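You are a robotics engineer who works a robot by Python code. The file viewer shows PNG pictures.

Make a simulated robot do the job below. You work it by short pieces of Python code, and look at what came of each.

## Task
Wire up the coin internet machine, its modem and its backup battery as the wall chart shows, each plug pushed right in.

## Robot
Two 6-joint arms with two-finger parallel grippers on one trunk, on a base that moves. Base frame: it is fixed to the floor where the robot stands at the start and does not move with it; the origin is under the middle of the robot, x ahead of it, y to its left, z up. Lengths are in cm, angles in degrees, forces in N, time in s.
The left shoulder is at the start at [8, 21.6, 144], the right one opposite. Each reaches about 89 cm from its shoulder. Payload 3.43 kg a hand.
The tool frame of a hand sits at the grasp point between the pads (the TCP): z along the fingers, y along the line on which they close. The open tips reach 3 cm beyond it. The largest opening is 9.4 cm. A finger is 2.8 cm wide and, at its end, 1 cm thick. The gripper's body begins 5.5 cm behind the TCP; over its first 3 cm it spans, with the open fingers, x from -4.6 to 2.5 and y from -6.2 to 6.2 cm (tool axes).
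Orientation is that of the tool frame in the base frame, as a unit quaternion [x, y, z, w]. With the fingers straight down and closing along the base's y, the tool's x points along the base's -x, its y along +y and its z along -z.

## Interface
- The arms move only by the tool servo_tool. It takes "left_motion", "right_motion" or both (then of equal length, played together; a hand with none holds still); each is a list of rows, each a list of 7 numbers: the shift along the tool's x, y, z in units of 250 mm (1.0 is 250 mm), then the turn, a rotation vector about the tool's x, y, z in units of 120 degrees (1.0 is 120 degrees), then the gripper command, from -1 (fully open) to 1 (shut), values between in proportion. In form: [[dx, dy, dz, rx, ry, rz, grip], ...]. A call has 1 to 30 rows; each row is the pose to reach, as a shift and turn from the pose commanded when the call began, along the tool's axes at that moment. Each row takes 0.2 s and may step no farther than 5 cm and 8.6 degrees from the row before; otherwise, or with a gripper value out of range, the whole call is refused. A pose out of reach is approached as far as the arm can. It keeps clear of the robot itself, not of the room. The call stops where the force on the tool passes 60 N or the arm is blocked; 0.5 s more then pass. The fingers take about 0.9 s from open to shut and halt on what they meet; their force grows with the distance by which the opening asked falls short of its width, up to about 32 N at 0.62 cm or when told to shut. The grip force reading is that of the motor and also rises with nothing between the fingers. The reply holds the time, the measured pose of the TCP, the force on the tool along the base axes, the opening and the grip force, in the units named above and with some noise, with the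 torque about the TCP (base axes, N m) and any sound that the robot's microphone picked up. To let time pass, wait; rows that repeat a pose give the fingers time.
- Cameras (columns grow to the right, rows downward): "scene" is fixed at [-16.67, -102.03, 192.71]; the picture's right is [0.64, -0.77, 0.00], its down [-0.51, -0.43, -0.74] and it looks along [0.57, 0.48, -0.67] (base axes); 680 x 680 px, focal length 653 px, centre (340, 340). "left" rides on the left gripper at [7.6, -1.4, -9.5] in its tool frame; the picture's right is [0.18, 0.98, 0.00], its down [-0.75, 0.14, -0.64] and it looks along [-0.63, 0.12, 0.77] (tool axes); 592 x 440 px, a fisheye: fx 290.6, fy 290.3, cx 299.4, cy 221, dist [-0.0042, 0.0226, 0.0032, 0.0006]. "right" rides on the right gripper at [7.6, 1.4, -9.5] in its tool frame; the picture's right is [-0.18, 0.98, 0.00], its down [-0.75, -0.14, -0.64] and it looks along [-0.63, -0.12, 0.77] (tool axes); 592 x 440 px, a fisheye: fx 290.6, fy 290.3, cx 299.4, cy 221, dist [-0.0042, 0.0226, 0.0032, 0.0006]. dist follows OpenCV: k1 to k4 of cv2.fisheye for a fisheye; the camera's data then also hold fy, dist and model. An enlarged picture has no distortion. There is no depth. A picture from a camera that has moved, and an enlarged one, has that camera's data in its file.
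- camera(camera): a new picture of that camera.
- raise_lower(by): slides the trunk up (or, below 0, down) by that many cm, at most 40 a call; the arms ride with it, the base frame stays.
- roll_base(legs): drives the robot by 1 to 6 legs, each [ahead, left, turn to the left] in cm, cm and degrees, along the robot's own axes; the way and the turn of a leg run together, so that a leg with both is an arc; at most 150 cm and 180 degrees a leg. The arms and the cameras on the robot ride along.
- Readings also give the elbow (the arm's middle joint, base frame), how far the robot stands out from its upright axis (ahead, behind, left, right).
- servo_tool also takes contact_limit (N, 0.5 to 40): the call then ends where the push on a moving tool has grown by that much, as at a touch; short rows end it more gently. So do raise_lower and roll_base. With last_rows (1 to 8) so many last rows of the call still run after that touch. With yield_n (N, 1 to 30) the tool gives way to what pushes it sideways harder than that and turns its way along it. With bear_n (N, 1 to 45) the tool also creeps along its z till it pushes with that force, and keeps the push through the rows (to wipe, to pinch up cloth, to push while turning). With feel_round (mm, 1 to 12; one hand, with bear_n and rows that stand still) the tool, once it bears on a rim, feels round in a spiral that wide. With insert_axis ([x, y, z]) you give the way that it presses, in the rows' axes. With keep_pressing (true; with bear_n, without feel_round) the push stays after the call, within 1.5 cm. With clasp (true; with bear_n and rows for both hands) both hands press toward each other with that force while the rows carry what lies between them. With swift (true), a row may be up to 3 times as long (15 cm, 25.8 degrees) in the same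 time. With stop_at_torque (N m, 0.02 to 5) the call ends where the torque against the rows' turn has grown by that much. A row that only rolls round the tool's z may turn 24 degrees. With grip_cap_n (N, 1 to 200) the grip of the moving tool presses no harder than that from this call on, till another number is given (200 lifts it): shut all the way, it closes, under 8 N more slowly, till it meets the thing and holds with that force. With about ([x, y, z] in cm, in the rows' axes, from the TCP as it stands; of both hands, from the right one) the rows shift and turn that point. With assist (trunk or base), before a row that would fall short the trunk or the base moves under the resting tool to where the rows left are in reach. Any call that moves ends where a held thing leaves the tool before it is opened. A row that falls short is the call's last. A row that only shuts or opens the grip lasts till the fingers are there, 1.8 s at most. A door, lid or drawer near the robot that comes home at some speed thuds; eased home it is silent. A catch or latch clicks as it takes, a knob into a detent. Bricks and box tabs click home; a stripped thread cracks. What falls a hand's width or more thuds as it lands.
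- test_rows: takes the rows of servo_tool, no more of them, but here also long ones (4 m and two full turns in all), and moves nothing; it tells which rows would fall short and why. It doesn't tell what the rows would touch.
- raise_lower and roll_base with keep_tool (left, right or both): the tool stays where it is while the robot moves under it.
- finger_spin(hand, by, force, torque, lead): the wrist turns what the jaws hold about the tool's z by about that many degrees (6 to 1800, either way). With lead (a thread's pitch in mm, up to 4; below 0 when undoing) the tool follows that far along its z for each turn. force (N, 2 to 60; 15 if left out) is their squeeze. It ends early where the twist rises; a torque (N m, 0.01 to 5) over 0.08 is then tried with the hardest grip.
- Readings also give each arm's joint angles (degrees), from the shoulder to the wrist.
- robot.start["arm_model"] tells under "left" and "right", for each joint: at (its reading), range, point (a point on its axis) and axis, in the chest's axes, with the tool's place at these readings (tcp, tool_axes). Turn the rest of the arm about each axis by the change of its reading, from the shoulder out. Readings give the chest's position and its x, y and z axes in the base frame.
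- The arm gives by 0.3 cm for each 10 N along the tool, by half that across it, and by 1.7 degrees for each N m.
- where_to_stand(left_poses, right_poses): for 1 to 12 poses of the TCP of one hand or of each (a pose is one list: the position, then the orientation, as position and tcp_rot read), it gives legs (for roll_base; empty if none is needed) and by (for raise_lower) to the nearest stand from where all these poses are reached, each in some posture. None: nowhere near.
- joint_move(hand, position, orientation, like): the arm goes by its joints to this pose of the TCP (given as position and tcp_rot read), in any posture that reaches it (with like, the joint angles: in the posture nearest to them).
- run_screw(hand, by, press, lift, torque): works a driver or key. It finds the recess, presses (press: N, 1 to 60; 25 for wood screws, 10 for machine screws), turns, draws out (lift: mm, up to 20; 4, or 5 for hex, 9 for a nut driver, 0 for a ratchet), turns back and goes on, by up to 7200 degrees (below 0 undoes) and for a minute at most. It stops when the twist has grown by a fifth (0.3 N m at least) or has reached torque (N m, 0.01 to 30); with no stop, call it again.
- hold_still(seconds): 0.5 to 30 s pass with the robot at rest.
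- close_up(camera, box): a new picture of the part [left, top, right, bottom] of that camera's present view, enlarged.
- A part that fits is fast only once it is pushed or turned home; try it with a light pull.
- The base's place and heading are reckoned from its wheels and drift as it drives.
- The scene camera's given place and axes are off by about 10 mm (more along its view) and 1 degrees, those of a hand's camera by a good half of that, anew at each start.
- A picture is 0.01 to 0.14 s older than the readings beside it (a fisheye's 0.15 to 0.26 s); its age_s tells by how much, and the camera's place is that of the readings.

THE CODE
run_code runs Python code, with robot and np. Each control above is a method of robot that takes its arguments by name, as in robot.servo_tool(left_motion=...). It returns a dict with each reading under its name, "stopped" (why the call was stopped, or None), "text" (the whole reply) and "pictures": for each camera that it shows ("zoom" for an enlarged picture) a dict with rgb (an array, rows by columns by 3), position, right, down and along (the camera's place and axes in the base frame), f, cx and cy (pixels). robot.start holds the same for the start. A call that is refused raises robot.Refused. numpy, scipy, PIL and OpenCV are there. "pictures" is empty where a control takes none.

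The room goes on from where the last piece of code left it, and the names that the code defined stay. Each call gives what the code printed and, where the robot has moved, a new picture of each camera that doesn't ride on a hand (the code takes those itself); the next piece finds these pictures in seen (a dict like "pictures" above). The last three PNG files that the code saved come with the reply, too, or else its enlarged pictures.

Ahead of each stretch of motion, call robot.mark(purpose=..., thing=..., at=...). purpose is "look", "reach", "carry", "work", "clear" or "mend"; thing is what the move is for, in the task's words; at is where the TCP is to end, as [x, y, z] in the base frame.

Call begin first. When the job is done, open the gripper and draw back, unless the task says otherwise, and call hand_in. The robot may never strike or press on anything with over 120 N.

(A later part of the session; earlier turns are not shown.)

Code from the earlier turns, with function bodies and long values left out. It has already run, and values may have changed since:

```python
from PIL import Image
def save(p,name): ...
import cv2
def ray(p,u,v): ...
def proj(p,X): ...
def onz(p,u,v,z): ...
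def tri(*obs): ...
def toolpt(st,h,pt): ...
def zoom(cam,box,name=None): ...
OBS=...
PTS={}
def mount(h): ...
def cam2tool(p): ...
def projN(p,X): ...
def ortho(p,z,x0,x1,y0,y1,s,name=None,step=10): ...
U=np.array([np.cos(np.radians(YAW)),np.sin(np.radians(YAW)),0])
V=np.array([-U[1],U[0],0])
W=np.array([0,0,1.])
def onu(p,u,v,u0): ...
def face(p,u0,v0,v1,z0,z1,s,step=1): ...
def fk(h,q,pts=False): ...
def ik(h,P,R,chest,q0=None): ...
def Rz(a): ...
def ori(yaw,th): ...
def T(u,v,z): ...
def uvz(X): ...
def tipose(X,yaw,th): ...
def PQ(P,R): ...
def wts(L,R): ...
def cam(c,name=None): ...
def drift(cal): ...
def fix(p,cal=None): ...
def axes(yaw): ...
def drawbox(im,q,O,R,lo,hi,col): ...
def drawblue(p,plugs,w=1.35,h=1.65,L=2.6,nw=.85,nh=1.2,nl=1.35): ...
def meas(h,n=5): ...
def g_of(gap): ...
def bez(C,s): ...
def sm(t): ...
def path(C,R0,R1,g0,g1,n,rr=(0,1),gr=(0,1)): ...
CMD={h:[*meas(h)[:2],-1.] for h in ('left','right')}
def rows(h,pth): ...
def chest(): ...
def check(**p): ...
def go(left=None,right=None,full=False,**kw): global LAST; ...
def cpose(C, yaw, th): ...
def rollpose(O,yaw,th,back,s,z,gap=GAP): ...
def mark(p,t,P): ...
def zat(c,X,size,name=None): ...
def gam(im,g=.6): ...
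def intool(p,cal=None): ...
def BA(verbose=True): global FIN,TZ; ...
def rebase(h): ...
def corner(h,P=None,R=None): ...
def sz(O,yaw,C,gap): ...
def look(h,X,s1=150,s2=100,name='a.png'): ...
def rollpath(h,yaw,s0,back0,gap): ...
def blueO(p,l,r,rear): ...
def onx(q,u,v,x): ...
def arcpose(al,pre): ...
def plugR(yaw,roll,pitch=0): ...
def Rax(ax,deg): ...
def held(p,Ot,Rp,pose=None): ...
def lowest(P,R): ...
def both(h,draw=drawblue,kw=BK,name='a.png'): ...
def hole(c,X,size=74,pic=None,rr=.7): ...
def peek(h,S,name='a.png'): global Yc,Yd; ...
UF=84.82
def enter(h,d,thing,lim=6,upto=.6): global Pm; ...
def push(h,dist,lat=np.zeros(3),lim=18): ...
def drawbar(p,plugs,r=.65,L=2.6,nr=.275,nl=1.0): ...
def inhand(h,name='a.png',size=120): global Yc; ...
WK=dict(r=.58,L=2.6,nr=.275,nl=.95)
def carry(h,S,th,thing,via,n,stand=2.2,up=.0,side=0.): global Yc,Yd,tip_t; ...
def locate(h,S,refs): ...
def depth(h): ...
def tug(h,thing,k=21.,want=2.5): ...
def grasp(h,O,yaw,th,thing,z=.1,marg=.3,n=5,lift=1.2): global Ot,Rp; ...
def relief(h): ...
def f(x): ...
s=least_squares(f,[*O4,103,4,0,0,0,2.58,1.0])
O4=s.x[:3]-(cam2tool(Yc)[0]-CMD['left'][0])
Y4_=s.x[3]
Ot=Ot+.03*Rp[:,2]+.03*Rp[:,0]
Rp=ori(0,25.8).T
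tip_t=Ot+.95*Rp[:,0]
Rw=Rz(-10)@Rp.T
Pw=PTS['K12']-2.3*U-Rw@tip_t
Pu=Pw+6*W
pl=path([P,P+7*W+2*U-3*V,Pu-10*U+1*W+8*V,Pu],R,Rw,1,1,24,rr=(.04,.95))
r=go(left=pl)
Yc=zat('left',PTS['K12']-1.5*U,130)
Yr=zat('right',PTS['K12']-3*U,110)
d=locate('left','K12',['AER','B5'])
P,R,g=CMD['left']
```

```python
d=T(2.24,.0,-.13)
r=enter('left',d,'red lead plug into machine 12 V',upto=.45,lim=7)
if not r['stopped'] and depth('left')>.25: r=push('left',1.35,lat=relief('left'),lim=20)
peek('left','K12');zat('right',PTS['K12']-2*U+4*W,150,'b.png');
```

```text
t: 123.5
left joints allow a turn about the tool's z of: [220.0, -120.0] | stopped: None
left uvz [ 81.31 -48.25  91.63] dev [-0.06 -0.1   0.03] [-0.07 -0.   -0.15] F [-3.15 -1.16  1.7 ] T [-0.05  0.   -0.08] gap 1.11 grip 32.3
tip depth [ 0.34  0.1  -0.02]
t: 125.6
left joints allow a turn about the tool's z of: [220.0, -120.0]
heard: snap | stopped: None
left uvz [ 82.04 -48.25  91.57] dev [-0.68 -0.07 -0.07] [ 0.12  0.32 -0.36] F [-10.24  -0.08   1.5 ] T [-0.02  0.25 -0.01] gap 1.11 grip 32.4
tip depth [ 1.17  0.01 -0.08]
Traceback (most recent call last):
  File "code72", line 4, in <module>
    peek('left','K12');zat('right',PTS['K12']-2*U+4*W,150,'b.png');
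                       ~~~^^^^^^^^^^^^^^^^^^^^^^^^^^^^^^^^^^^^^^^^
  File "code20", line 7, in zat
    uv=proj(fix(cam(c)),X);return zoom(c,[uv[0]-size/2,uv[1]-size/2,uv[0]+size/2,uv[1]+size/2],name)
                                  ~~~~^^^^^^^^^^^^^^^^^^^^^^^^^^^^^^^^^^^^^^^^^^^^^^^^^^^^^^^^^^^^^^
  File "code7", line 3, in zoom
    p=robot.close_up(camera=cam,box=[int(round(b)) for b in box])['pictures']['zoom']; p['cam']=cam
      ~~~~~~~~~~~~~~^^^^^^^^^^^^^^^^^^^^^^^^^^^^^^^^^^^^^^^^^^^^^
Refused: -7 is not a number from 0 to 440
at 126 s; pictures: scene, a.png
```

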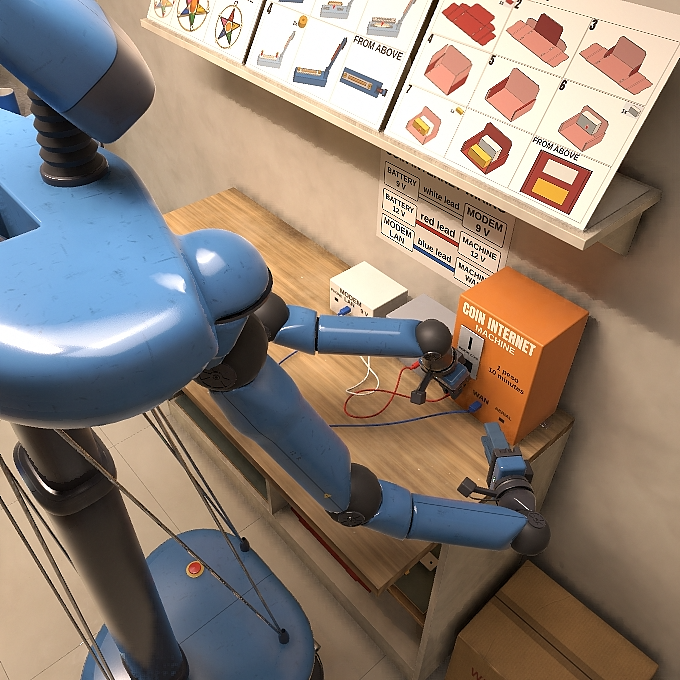

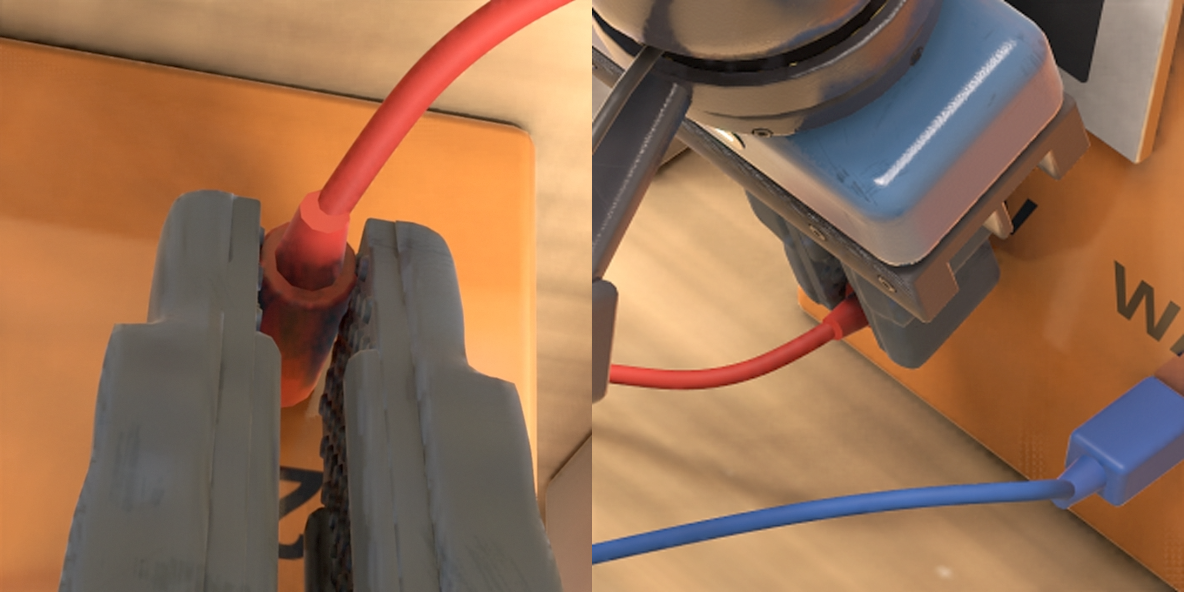

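```python
def survey(name='a.png',L=('LAN','M9','B9','B12','K12','WAN')):
    ims=[cv2.resize(zat('scene',PTS[S]-1.5*U,40)['rgb'],(400,400)) for S in L]
    Image.fromarray(np.vstack([np.hstack(ims[:3]),np.hstack(ims[3:])])).save(name)
survey()
Ya=zat('right',PTS['WAN']-1.5*U,74);Yb=zat('left',PTS['WAN']-1.5*U,90)
Image.fromarray(gam(np.hstack([Ya['rgb'],Yb['rgb']]),.8)).save('b.png');zoom('scene',[270,270,510,510],'c.png');
```

```text
at 126 s; pictures: a.png, b.png, c.png
```

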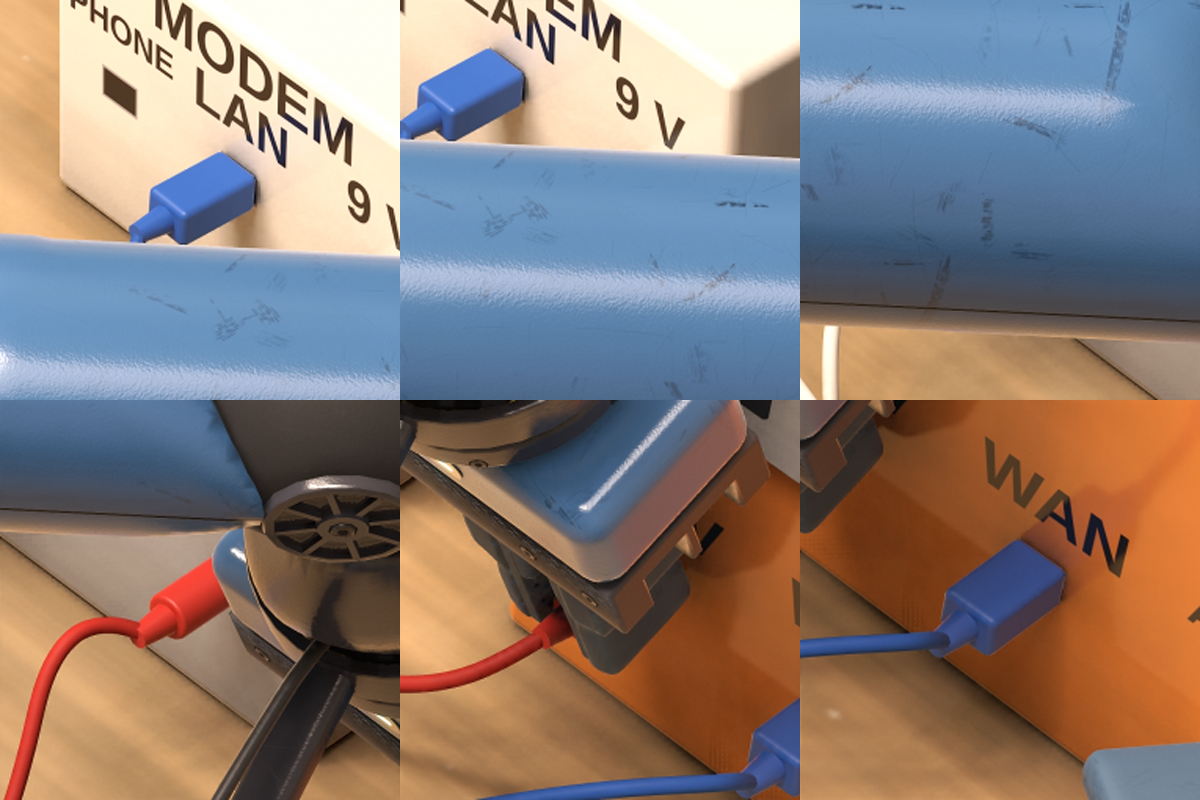

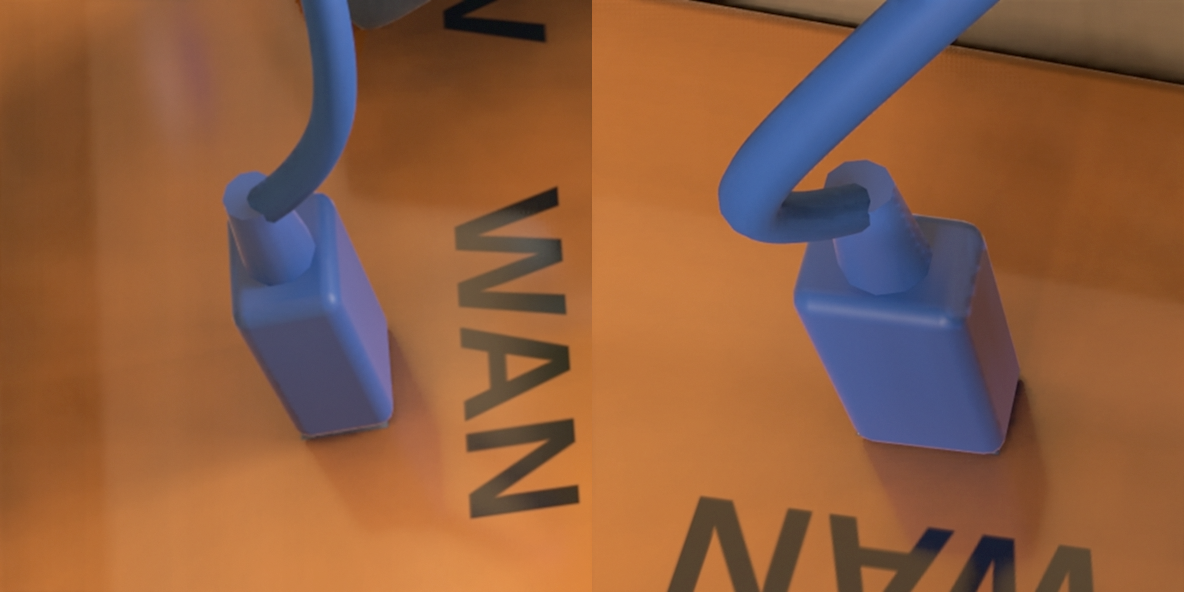

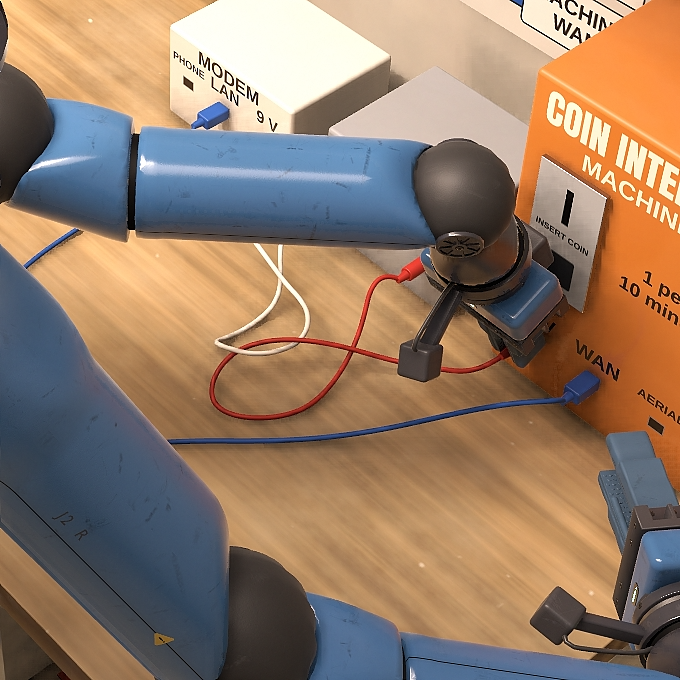

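```python
F,mv=tug('left','red lead plug',k=14.5,want=3)
if F>1 and mv>-.25:
    P,R,g=CMD['left'];P=P+F/16*U;go_=g_of(2.8);Pe=T(66,-30,100)
    pl=[(P,R,1.),(P,R,go_)]+path([P,P-7*R[:,2],Pe+4*U-6*V,Pe],R,R,go_,-1,13,gr=(.4,1))
    P2,R2,g2=CMD['right'];pr=[(P2,R2,g2)]*2+path([P2,P2-8*U-3*V+5*W],R2,R2,g2,-1,13,gr=(.4,1))
    check(left=pl,right=pr);assert 'every row' in robot.test_rows(left_motion=rows('left',pl),right_motion=rows('right',pr))['text']
    mark('clear','red lead plug',Pe);go(left=pl,right=pr)
    survey();zoom('scene',[280,260,520,500],'b.png');cam('left','c.png')
```

```text
t: 126.5
left joints allow a turn about the tool's z of: [220.0, -120.0] | stopped: None
left uvz [ 82.01 -48.23  91.53] dev [ 0.2  -0.05 -0.1 ] [-0.13 -0.36 -0.52] F [ 3.01 -3.84  0.  ] T [-0.05 -0.02 -0.06] gap 1.11 grip 32.1
pull 3.0117449958958784 moved -0.04761471797894029
left qmin [ -45.   10.   44.  -18. -109.   32.] qmax [-41.  47. 120. -17. -72.  47.] err 0.0 step 3.1 0.0
right qmin [  43.   14.   57.   86. -107.  -12.] qmax [ 53.  22.  78.  87. -97.   1.] err 0.0 step 1.1 0.0
every row is in reach
t: 130.2
left joints allow a turn about the tool's z of: [200.0, -140.0]
right joints allow a turn about the tool's z of: [170.0, -170.0] | stopped: None
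left uvz [ 65.98 -29.87  99.97] dev [-0.02  0.13 -0.03] [-0.09 -0.25 -0.16] F [-0.14 -0.33 -0.1 ] T [ 0.   -0.01  0.03] gap 9.39 grip 0.1
right uvz [ 68.39 -67.3   97.42] dev [ 0.07 -0.03 -0.22] [-0.03  0.12  0.  ] F [1.23 0.52 0.1 ] T [ 0.    0.03 -0.02] gap 9.35 grip 0.2
at 130 s; pictures: scene, a.png, b.png, c.png
```

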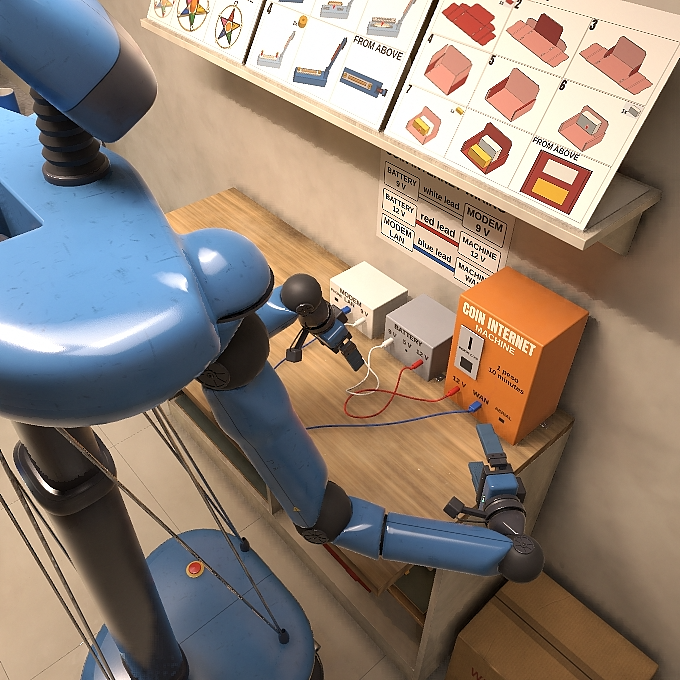

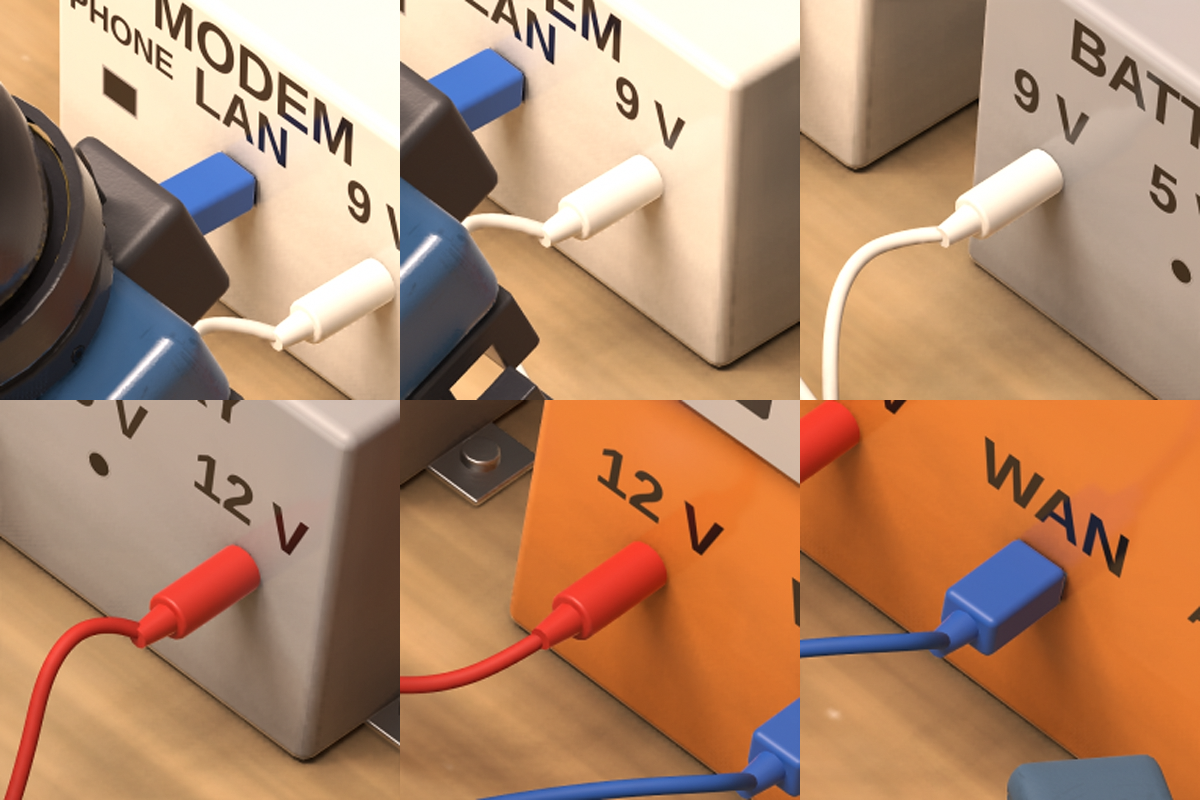

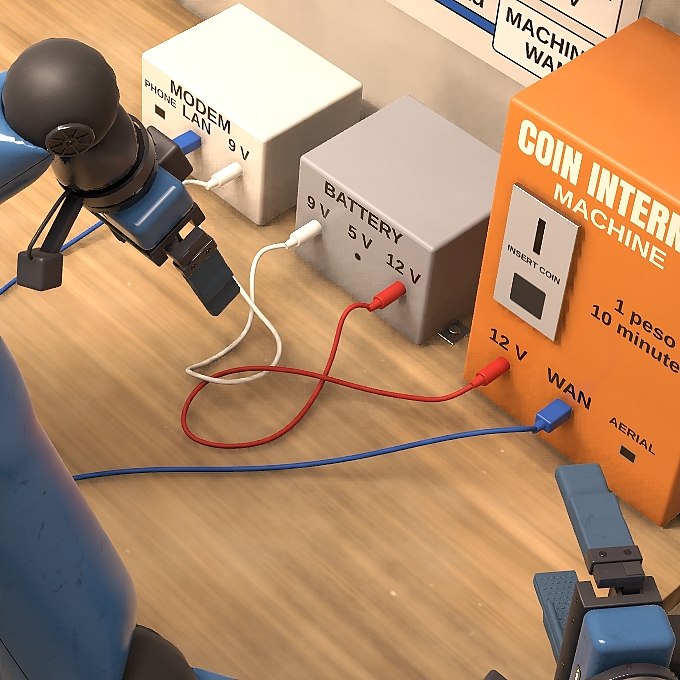

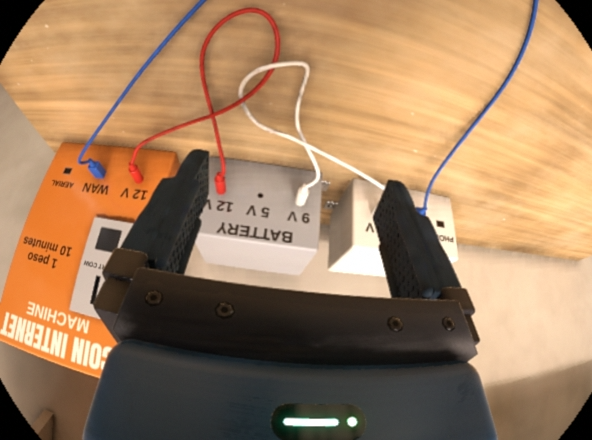

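```python
ims=[]
for S in ('LAN','M9','B9','B12','K12','WAN'):
    z=zat('scene',PTS[S]-1.7*U,26);X=onu(*[o for o in OBS[S] if o[0]['cam']=='scene'][0],UF)
    im=drawblue(z,[(X-.05*U,Rz(-10))],w=1.5,h=1.1,L=2.45,nw=1.17,nh=.8,nl=.05) if S in('LAN','WAN') else drawbar(z,[(X-.05*U,Rz(-10))],r=.58,L=2.6,nr=.01,nl=.05)
    ims.append(cv2.resize(im,(440,440),interpolation=cv2.INTER_AREA))
Image.fromarray(np.vstack([np.hstack(ims[:3]),np.hstack(ims[3:])])).save('a.png')
```

```text
at 130 s; pictures: a.png
```

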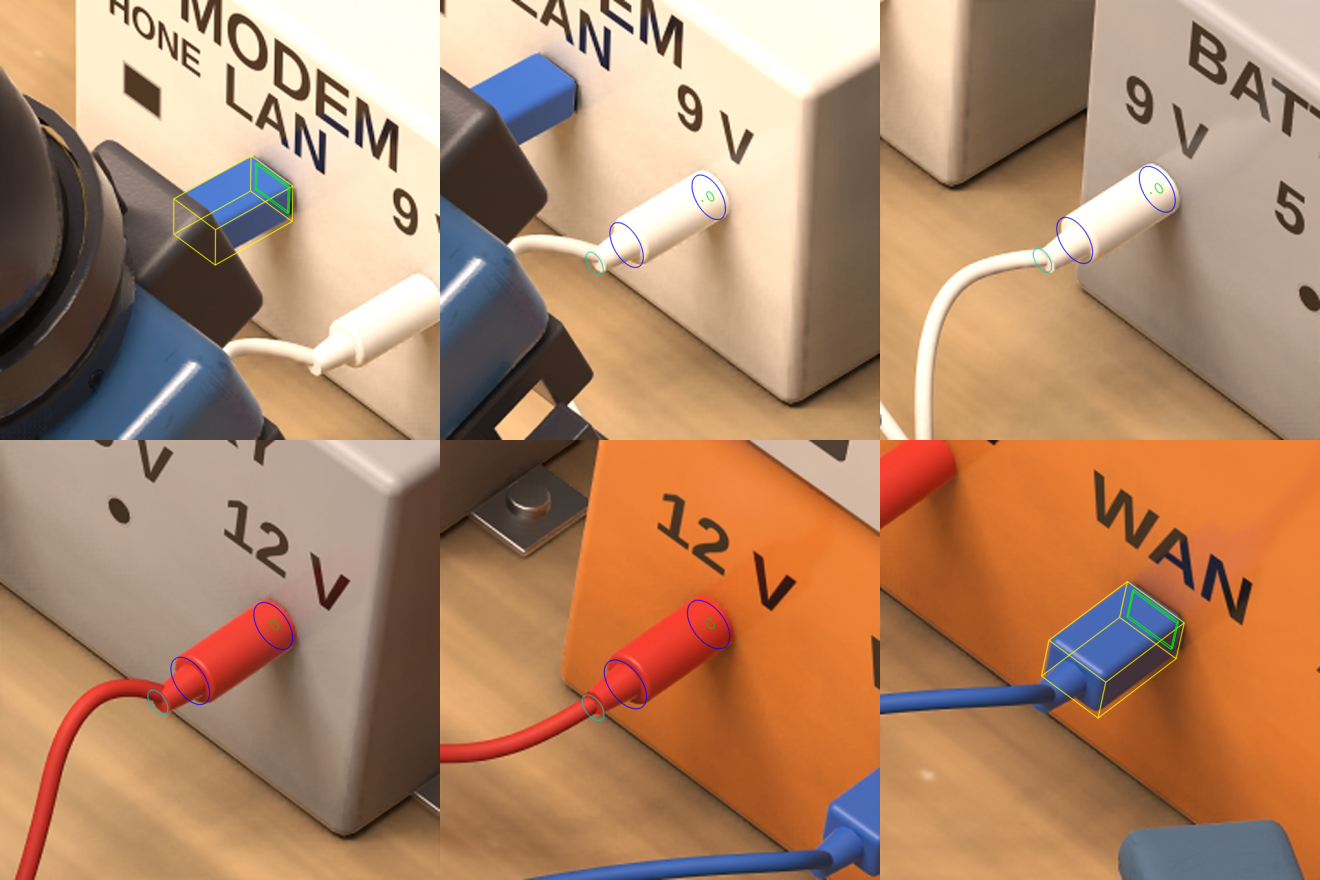

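Request:
hand_in()

```text
Handed in.
```

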